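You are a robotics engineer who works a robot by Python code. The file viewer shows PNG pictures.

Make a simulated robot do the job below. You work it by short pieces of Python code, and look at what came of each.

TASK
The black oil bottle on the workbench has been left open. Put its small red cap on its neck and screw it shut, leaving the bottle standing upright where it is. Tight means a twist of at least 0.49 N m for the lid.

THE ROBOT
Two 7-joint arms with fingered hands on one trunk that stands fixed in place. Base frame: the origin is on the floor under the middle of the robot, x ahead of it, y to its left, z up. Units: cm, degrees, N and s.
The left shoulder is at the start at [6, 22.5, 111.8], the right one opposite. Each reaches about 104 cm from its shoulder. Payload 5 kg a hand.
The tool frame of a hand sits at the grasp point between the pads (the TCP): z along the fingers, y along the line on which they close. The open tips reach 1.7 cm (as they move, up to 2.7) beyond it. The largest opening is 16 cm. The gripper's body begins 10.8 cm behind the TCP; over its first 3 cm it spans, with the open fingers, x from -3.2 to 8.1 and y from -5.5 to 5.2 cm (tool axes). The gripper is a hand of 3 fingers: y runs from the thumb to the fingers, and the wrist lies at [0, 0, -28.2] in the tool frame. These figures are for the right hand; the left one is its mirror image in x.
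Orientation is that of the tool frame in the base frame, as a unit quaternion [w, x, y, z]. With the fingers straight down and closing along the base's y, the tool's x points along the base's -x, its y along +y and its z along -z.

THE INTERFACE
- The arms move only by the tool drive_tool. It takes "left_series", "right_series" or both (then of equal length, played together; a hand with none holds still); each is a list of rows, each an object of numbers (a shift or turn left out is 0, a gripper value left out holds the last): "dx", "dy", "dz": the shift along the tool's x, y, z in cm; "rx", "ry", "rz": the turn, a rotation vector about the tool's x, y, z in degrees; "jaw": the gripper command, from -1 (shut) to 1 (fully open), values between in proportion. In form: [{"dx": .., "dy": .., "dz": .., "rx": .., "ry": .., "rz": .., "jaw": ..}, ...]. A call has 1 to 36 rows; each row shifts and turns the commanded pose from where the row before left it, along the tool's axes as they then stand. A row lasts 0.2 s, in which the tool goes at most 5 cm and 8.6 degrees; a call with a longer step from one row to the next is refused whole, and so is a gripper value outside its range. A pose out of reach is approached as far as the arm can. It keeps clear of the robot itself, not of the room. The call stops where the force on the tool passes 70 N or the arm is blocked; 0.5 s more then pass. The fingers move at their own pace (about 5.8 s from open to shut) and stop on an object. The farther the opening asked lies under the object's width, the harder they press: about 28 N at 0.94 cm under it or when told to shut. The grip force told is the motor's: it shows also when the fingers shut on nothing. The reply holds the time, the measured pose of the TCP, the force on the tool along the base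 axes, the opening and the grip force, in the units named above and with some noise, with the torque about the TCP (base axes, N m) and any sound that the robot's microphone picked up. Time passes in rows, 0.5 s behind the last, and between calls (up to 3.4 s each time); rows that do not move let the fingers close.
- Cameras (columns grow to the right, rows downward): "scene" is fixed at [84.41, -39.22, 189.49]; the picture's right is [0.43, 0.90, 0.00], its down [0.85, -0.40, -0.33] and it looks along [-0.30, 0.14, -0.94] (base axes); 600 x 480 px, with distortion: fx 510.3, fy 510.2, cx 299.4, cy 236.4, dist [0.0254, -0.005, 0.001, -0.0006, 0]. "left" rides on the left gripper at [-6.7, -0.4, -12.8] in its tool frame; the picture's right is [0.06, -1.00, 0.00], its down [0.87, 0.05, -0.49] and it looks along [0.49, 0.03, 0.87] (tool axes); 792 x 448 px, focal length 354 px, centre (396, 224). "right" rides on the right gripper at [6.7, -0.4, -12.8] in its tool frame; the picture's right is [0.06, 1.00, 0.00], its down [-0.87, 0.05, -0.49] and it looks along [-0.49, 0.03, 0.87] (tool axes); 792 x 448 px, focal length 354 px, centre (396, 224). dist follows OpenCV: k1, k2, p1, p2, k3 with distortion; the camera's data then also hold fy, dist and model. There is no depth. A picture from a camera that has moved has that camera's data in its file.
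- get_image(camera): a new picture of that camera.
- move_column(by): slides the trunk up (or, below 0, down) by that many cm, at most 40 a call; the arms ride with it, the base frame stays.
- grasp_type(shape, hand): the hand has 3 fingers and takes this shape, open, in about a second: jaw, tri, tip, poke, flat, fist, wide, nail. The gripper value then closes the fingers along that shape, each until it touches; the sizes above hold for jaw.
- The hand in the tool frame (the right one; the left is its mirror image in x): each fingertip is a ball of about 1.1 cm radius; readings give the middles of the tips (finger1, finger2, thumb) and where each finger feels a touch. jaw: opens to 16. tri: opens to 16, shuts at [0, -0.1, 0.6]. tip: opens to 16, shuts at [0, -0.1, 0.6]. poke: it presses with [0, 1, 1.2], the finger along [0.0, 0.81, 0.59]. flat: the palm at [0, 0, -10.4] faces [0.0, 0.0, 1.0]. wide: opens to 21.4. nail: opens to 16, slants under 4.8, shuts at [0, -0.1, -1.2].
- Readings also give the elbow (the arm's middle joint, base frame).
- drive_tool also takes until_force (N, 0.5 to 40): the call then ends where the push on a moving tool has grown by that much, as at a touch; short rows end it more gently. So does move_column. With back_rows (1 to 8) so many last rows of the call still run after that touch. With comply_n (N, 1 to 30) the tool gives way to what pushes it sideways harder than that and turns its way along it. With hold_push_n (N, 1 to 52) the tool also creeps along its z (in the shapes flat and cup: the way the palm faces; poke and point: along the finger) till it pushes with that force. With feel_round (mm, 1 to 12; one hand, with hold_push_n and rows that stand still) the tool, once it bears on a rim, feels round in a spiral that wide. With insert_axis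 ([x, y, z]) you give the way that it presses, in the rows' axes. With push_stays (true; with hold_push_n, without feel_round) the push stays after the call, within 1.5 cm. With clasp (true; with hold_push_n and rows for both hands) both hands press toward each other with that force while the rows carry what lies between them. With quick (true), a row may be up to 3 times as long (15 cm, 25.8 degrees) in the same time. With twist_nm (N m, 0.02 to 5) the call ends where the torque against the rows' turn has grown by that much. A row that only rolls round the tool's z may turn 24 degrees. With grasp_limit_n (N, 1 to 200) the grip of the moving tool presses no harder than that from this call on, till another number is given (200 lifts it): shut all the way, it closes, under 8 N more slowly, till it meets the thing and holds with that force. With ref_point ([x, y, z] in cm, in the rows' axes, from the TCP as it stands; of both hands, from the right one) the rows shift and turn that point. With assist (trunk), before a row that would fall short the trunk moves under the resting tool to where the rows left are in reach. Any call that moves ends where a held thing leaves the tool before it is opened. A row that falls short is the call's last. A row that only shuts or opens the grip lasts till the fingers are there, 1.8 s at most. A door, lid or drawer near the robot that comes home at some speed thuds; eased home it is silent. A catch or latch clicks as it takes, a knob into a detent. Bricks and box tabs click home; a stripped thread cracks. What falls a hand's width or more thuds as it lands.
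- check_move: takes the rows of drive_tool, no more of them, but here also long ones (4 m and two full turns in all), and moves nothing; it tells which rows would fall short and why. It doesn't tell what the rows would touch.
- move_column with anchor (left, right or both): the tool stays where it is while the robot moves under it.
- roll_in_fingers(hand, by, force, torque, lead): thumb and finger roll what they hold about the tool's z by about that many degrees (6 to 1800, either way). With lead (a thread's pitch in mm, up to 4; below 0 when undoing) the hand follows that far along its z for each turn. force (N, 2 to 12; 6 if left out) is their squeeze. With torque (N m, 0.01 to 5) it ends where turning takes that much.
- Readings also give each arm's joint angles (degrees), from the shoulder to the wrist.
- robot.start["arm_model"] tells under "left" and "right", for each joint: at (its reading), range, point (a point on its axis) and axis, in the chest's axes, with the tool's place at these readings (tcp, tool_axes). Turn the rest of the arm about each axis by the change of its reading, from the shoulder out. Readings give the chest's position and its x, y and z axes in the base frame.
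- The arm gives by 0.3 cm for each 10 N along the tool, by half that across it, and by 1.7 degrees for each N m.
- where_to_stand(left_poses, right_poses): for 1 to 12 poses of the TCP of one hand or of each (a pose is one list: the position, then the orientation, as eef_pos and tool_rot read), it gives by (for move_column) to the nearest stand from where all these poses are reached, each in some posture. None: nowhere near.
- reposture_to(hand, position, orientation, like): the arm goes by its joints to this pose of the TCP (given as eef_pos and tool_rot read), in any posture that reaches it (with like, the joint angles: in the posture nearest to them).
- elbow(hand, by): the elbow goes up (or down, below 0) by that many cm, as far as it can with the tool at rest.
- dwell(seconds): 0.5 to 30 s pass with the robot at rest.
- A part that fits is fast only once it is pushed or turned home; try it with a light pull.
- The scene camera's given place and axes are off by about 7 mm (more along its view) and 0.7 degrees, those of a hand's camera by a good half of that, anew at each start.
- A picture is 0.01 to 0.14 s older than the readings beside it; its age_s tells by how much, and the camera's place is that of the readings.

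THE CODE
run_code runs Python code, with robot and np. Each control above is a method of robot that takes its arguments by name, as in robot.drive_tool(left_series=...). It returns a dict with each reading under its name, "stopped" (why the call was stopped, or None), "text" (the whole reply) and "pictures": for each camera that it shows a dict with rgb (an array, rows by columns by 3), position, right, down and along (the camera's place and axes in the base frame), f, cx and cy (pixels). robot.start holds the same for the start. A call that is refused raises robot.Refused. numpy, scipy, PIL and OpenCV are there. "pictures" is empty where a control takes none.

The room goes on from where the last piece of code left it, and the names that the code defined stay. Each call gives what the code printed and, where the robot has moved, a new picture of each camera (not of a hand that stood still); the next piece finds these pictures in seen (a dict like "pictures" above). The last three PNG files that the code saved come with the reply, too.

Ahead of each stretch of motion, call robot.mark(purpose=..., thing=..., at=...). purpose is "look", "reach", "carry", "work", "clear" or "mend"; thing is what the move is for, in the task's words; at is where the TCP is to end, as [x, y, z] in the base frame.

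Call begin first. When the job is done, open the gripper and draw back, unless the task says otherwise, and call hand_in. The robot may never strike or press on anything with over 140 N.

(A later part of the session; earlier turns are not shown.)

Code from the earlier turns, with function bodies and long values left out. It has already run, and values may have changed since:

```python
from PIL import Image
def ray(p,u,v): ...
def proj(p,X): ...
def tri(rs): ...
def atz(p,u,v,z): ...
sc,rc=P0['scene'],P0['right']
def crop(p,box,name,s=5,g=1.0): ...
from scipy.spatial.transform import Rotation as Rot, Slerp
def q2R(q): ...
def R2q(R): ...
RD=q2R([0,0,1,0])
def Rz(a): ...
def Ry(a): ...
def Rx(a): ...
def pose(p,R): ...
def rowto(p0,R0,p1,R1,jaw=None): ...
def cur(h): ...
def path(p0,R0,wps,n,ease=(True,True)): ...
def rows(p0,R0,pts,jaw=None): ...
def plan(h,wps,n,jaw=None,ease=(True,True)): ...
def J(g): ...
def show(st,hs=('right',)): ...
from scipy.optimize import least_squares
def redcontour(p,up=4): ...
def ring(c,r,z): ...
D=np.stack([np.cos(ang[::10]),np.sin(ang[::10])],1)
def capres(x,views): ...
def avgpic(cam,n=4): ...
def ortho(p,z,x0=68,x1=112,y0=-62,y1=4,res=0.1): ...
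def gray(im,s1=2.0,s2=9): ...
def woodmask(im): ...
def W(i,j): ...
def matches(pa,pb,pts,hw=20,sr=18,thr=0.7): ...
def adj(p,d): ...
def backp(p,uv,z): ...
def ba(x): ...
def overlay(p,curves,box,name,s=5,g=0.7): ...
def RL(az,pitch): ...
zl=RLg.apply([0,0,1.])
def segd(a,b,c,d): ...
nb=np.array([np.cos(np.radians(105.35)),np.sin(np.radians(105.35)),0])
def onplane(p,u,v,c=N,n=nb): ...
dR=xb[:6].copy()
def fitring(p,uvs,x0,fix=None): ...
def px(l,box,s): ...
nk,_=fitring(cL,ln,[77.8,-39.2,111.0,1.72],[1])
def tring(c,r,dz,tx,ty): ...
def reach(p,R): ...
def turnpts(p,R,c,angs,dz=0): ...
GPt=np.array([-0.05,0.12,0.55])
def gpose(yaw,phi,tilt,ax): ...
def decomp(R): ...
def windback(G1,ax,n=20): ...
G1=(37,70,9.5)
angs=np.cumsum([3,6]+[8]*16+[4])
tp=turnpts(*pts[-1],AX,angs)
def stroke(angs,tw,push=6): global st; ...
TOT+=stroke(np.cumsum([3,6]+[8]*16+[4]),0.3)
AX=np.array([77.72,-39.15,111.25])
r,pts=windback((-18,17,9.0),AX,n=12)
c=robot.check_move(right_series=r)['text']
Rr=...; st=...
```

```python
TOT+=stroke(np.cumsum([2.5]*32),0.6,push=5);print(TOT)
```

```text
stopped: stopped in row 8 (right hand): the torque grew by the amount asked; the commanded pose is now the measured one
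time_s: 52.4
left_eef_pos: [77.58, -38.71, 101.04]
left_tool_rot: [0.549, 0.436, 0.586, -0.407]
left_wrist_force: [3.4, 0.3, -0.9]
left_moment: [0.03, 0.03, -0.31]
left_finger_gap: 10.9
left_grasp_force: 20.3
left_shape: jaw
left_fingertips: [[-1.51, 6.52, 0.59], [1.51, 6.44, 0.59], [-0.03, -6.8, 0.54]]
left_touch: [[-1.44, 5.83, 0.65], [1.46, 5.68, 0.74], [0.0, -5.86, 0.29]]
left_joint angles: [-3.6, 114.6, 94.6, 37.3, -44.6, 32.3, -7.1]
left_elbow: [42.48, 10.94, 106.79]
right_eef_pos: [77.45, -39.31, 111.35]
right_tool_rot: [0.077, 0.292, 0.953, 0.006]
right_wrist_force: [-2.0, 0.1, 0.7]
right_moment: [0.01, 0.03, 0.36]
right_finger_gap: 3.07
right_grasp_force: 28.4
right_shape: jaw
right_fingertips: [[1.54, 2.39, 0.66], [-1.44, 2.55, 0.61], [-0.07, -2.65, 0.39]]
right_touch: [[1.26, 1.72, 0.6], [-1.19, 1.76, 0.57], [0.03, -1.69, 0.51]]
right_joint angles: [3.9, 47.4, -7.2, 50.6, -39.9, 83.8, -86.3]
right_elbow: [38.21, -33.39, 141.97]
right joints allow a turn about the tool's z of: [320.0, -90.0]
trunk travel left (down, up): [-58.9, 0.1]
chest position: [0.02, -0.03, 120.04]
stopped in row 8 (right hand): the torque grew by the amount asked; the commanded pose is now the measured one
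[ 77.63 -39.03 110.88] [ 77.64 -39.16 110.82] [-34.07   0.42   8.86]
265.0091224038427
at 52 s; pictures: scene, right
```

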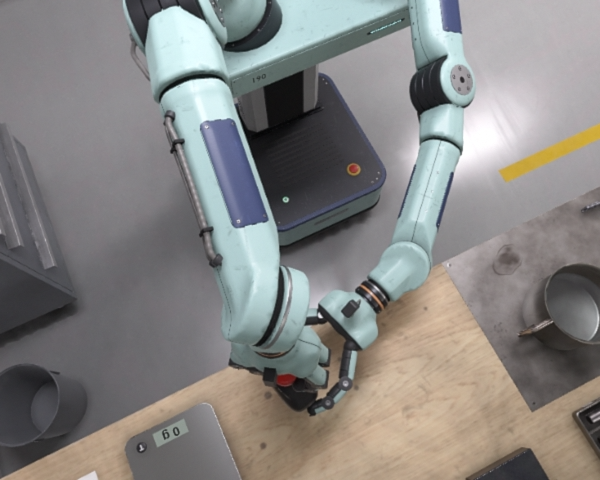

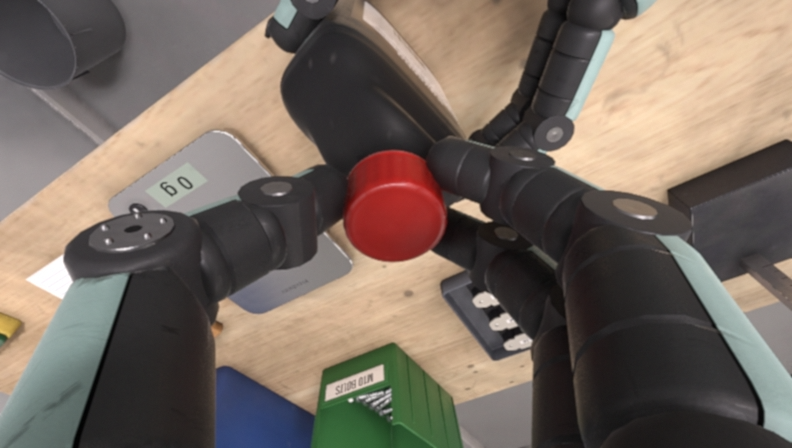

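```python
TOT+=stroke(np.cumsum([0.7]*5+[0,0]),0.45,push=4);print(TOT)
```

```text
stopped: None
time_s: 54.8
left_eef_pos: [77.56, -38.67, 101.04]
left_tool_rot: [0.548, 0.438, 0.584, -0.409]
left_wrist_force: [4.0, -1.6, -0.2]
left_mean force: [4.31, -1.35, 0.78]
left_moment: [-0.01, 0.0, -0.55]
left_finger_gap: 10.95
left_grasp_force: 20.1
left_shape: jaw
left_fingertips: [[-1.51, 6.64, 0.63], [1.51, 6.44, 0.59], [-0.01, -6.59, 0.54]]
left_touch: [[-1.56, 5.75, 0.75], [1.5, 5.64, 0.69], [-0.06, -5.86, 0.3]]
left_joint angles: [-3.9, 114.6, 94.8, 36.6, -44.6, 33.2, -7.7]
left_elbow: [42.14, 10.91, 106.96]
right_eef_pos: [77.5, -39.31, 111.37]
right_tool_rot: [0.077, 0.319, 0.945, 0.003]
right_wrist_force: [-4.1, 1.3, 3.4]
right_mean force: [-3.63, 0.84, 3.59]
right_moment: [0.02, 0.01, 0.61]
right_finger_gap: 3.07
right_grasp_force: 27.6
right_shape: jaw
right_fingertips: [[1.54, 2.39, 0.66], [-1.44, 2.55, 0.61], [-0.07, -2.65, 0.39]]
right_touch: [[1.15, 1.73, 0.59], [-1.19, 1.8, 0.6], [0.13, -1.67, 0.48]]
right_joint angles: [3.3, 47.5, -8.1, 50.7, -39.8, 83.6, -82.8]
right_elbow: [38.14, -33.24, 142.15]
right joints allow a turn about the tool's z of: [310.0, -90.0]
trunk travel left (down, up): [-58.9, 0.1]
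chest position: [0.01, -0.02, 120.05]
[ 77.64 -39.16 110.82] [ 77.7  -39.17 110.84] [-37.31  -3.42   8.84]
268.24478678470695
at 55 s; pictures: scene, right
```

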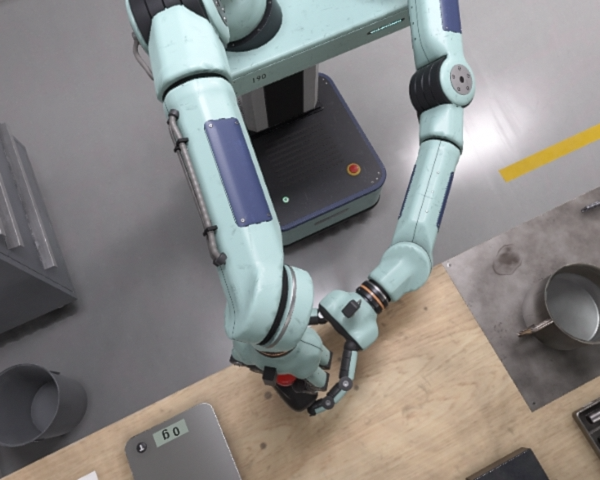

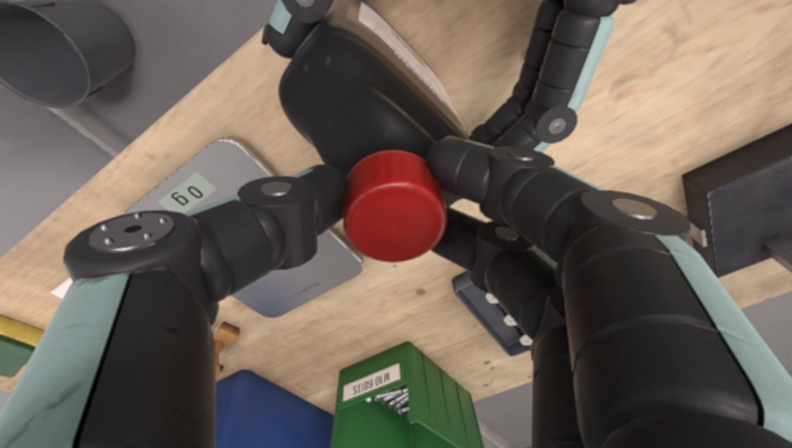

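```python
pT,_=avgpic('right',5);cT=adj(pT,dR)
cc=redcontour(pT)
def res(x):
    R=Rot.from_rotvec(np.radians([x[3],x[4],0]))
    X=R.apply(np.r_[ring([0,0],1.91,0),ring([0,0],1.89,2.1)])+x[:3]
    return (proj(cT,X)@D.T).max(0)-(cc@D.T).max(0)
f=least_squares(res,[77.7,-39.2,110.1,0,0],loss='soft_l1',f_scale=0.3);print(f.x,np.std(f.fun))
overlay(cT,[ring(f.x,1.91,f.x[2])[::2],ring(f.x,1.89,f.x[2]+2.1)[::2]],(325,135,465,275),'a.png',7,0.6)
```

```text
[ 76.91 -38.8  110.92   1.4    1.34] 1.2118659352362724
at 55 s; pictures: a.png
```

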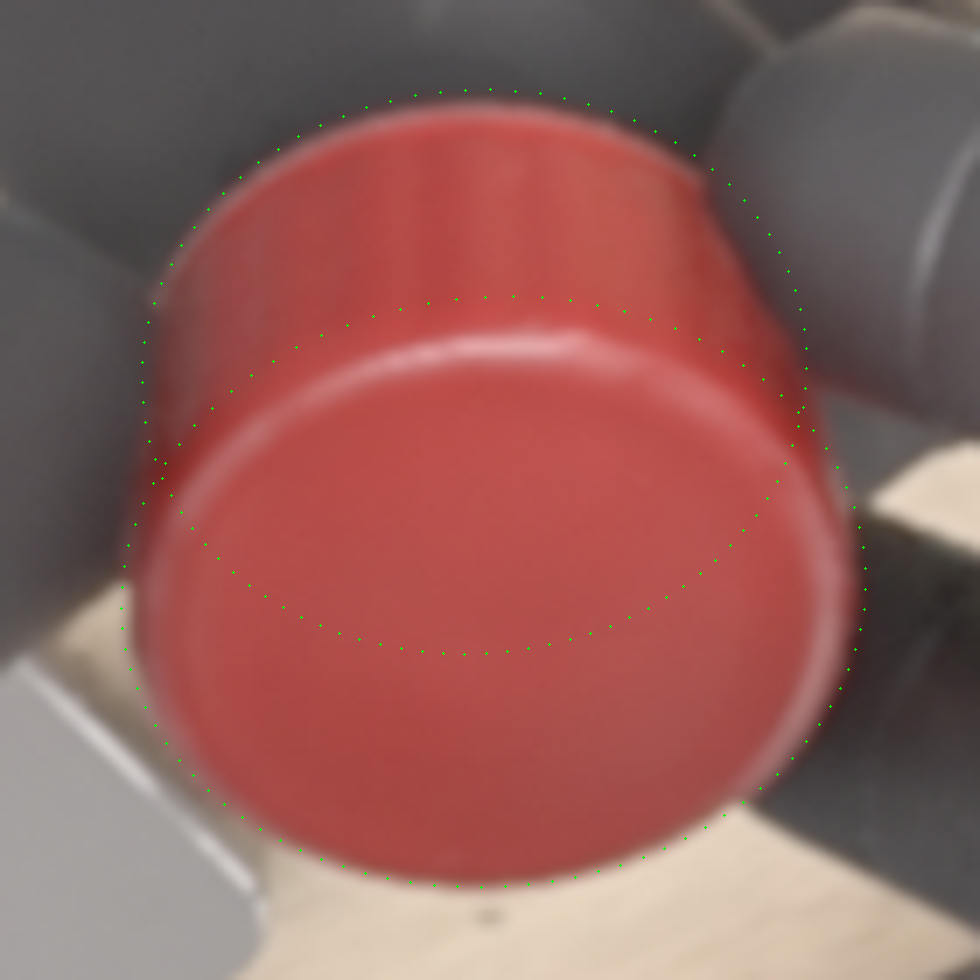

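```python
pr,Rr=cur('right');pl,Rl=cur('left')
endR=np.array([67.,-40.5,124.])
RR=[dict(jaw=J(8))]*4+rows(pr,Rr,path(pr,Rr,[(pr+[-0.5,0,4.5],Rr),(endR,Rr)],10),J(8))
endL=pl-13*zl+[0,0,5]
LR=[{}]*3+[dict(jaw=1)]*7+rows(pl,Rl,path(pl,Rl,[(endL,Rl)],9),1)
RR+=[{}]*(len(LR)-len(RR))
c=robot.check_move(right_series=RR,left_series=LR)['text'];print(c)
if 'every row' in c:
    robot.mark(purpose="clear",thing="small red cap and black oil bottle",at=[float(v) for v in endR])
    st=robot.drive_tool(right_series=RR,left_series=LR);show(st,('left','right'))
```

```text
every row is in reach
left fingertips at the last pose, as now bent (base frame): [[79.9, -25.0, 108.4], [79.8, -24.8, 105.4], [67.2, -28.8, 106.9]]
right fingertips at the last pose, as now bent (base frame): [[67.3, -37.5, 123.1], [69.7, -39.2, 123.6], [65.4, -42.3, 123.3]]
stopped: None
time_s: 62.8
left_eef_pos: [73.36, -26.26, 107.02]
left_tool_rot: [0.551, 0.433, 0.588, -0.403]
left_wrist_force: [0.6, -0.1, -0.8]
left_moment: [0.0, 0.01, 0.0]
left_finger_gap: 15.97
left_grasp_force: 0.1
left_shape: jaw
left_fingertips: [[-1.46, 8.95, 0.63], [1.4, 9.18, 0.6], [0.04, -9.21, 0.56]]
left_joint angles: [20.6, 99.8, 75.4, 77.4, -42.9, 15.0, 18.1]
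left_elbow: [44.54, 29.43, 109.26]
right_eef_pos: [67.12, -40.34, 123.75]
right_tool_rot: [0.077, 0.327, 0.942, 0.003]
right_wrist_force: [0.0, -0.9, 0.0]
right_moment: [0.01, -0.01, 0.05]
right_finger_gap: 7.94
right_grasp_force: 0.1
right_shape: jaw
right_fingertips: [[1.57, 4.99, 0.67], [-1.5, 5.04, 0.73], [0.01, -5.2, 0.49]]
right_joint angles: [-1.5, 26.9, -10.2, 67.6, -43.3, 88.9, -83.5]
right_elbow: [27.59, -34.25, 152.1]
left joints allow a turn about the tool's z of: [210.0, -250.0]
right joints allow a turn about the tool's z of: [350.0, -90.0]
trunk travel left (down, up): [-58.9, 0.1]
chest position: [0.03, -0.03, 120.05]
at 63 s; pictures: scene, right, left
```

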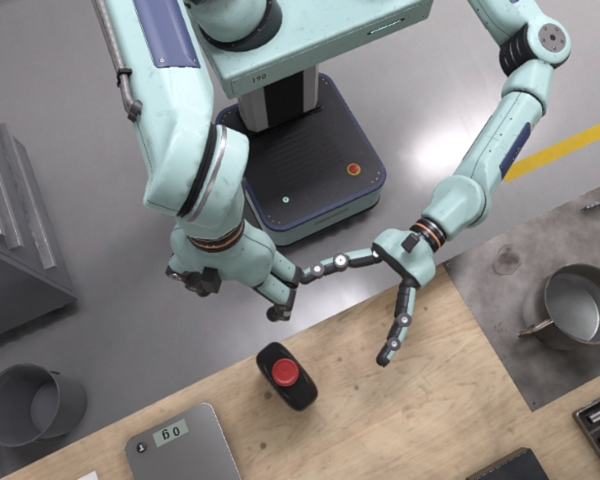

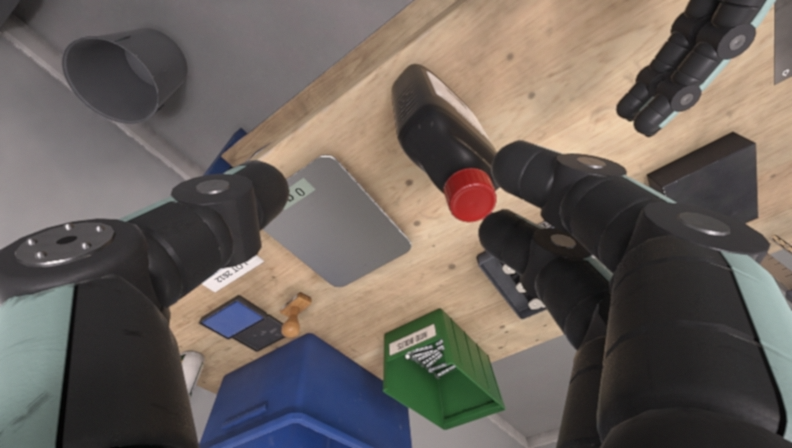

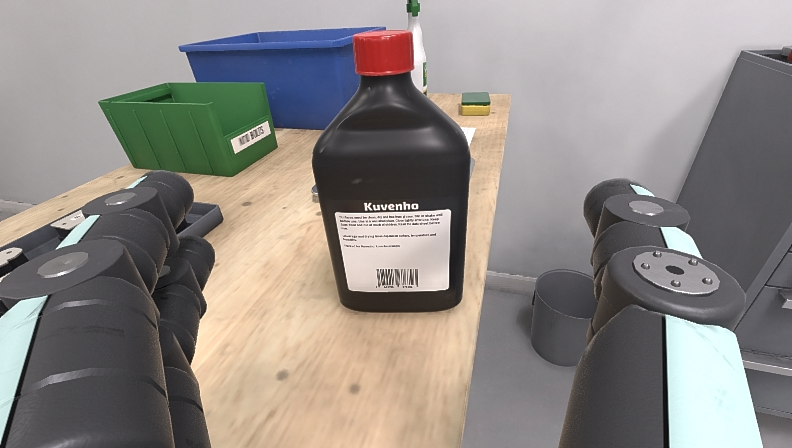

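```python
pF,_=avgpic('left',6);cF=adj(pF,np.array([0.45,-0.45,0,0,0,0.]))
cc=redcontour(pF)
def res(x):
    R=Rot.from_rotvec(np.radians(x[3])*nb)
    X=R.apply(np.r_[ring([0,0],1.97,0),ring([0,0],1.9,x[4])])+x[:3]
    return (proj(cF,X)@D.T).max(0)-(cc@D.T).max(0)
f=least_squares(res,[77.7,-39.2,110.1,0,2.2]);print(f.x,np.std(f.fun))
overlay(cF,[ring(f.x,1.97,f.x[2])[::3],ring(f.x,1.9,f.x[2]+f.x[4])[::3],ring(nk,nk[3],nk[2])[::5]],(320,15,460,125),'a.png',8,0.6)
Image.fromarray(np.hstack([sc['rgb'][325:425,240:340],seen['scene']['rgb'][325:425,240:340]]).astype(np.uint8)).resize((1200,600),Image.BICUBIC).save('b.png')
```

```text
[ 77.66 -39.75 110.29  -0.54   2.21] 0.3611140929174822
at 63 s; pictures: a.png, b.png
```

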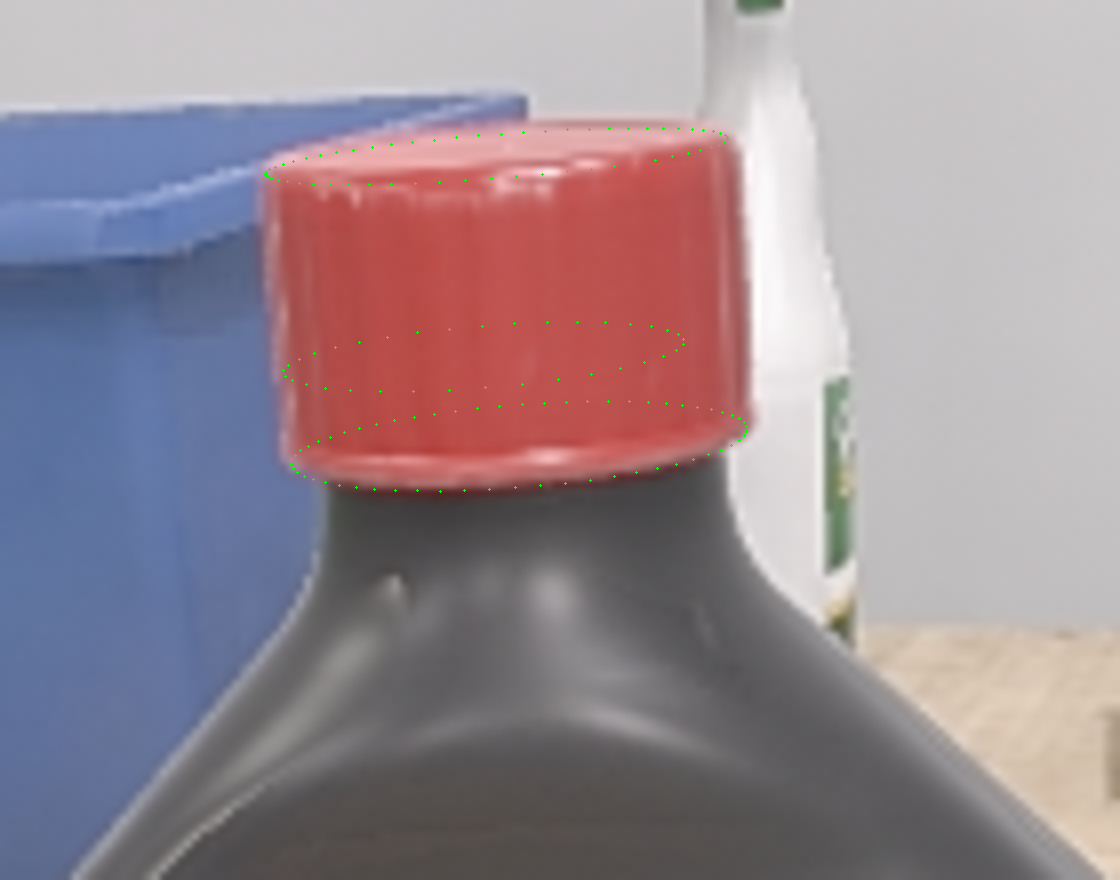

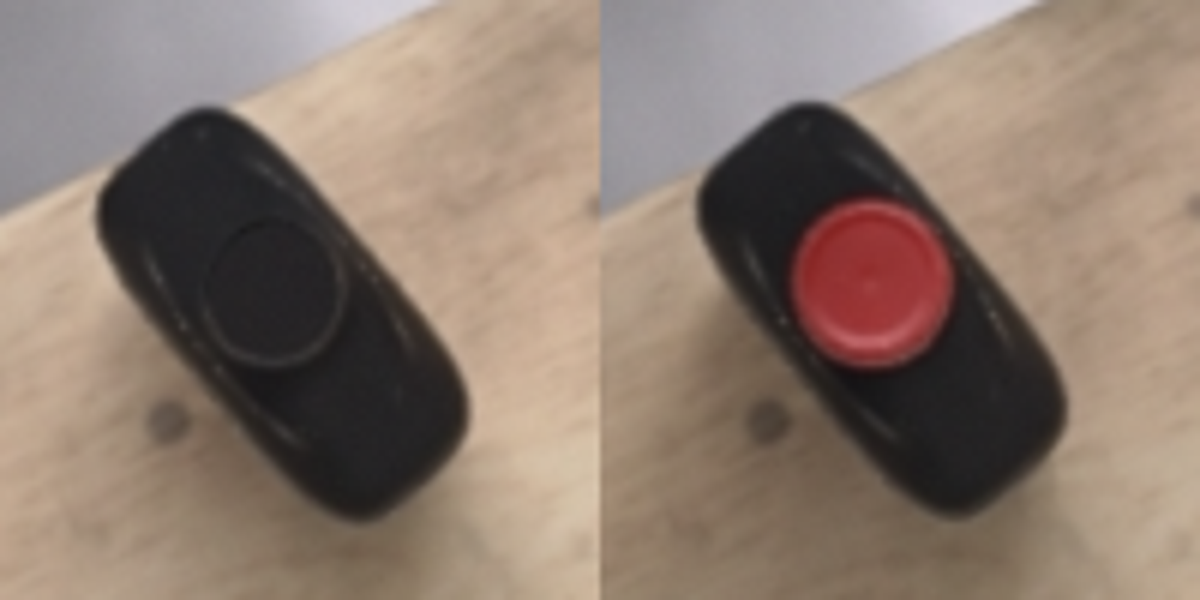

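Request:
hand_in()

```text
Handed in.
```

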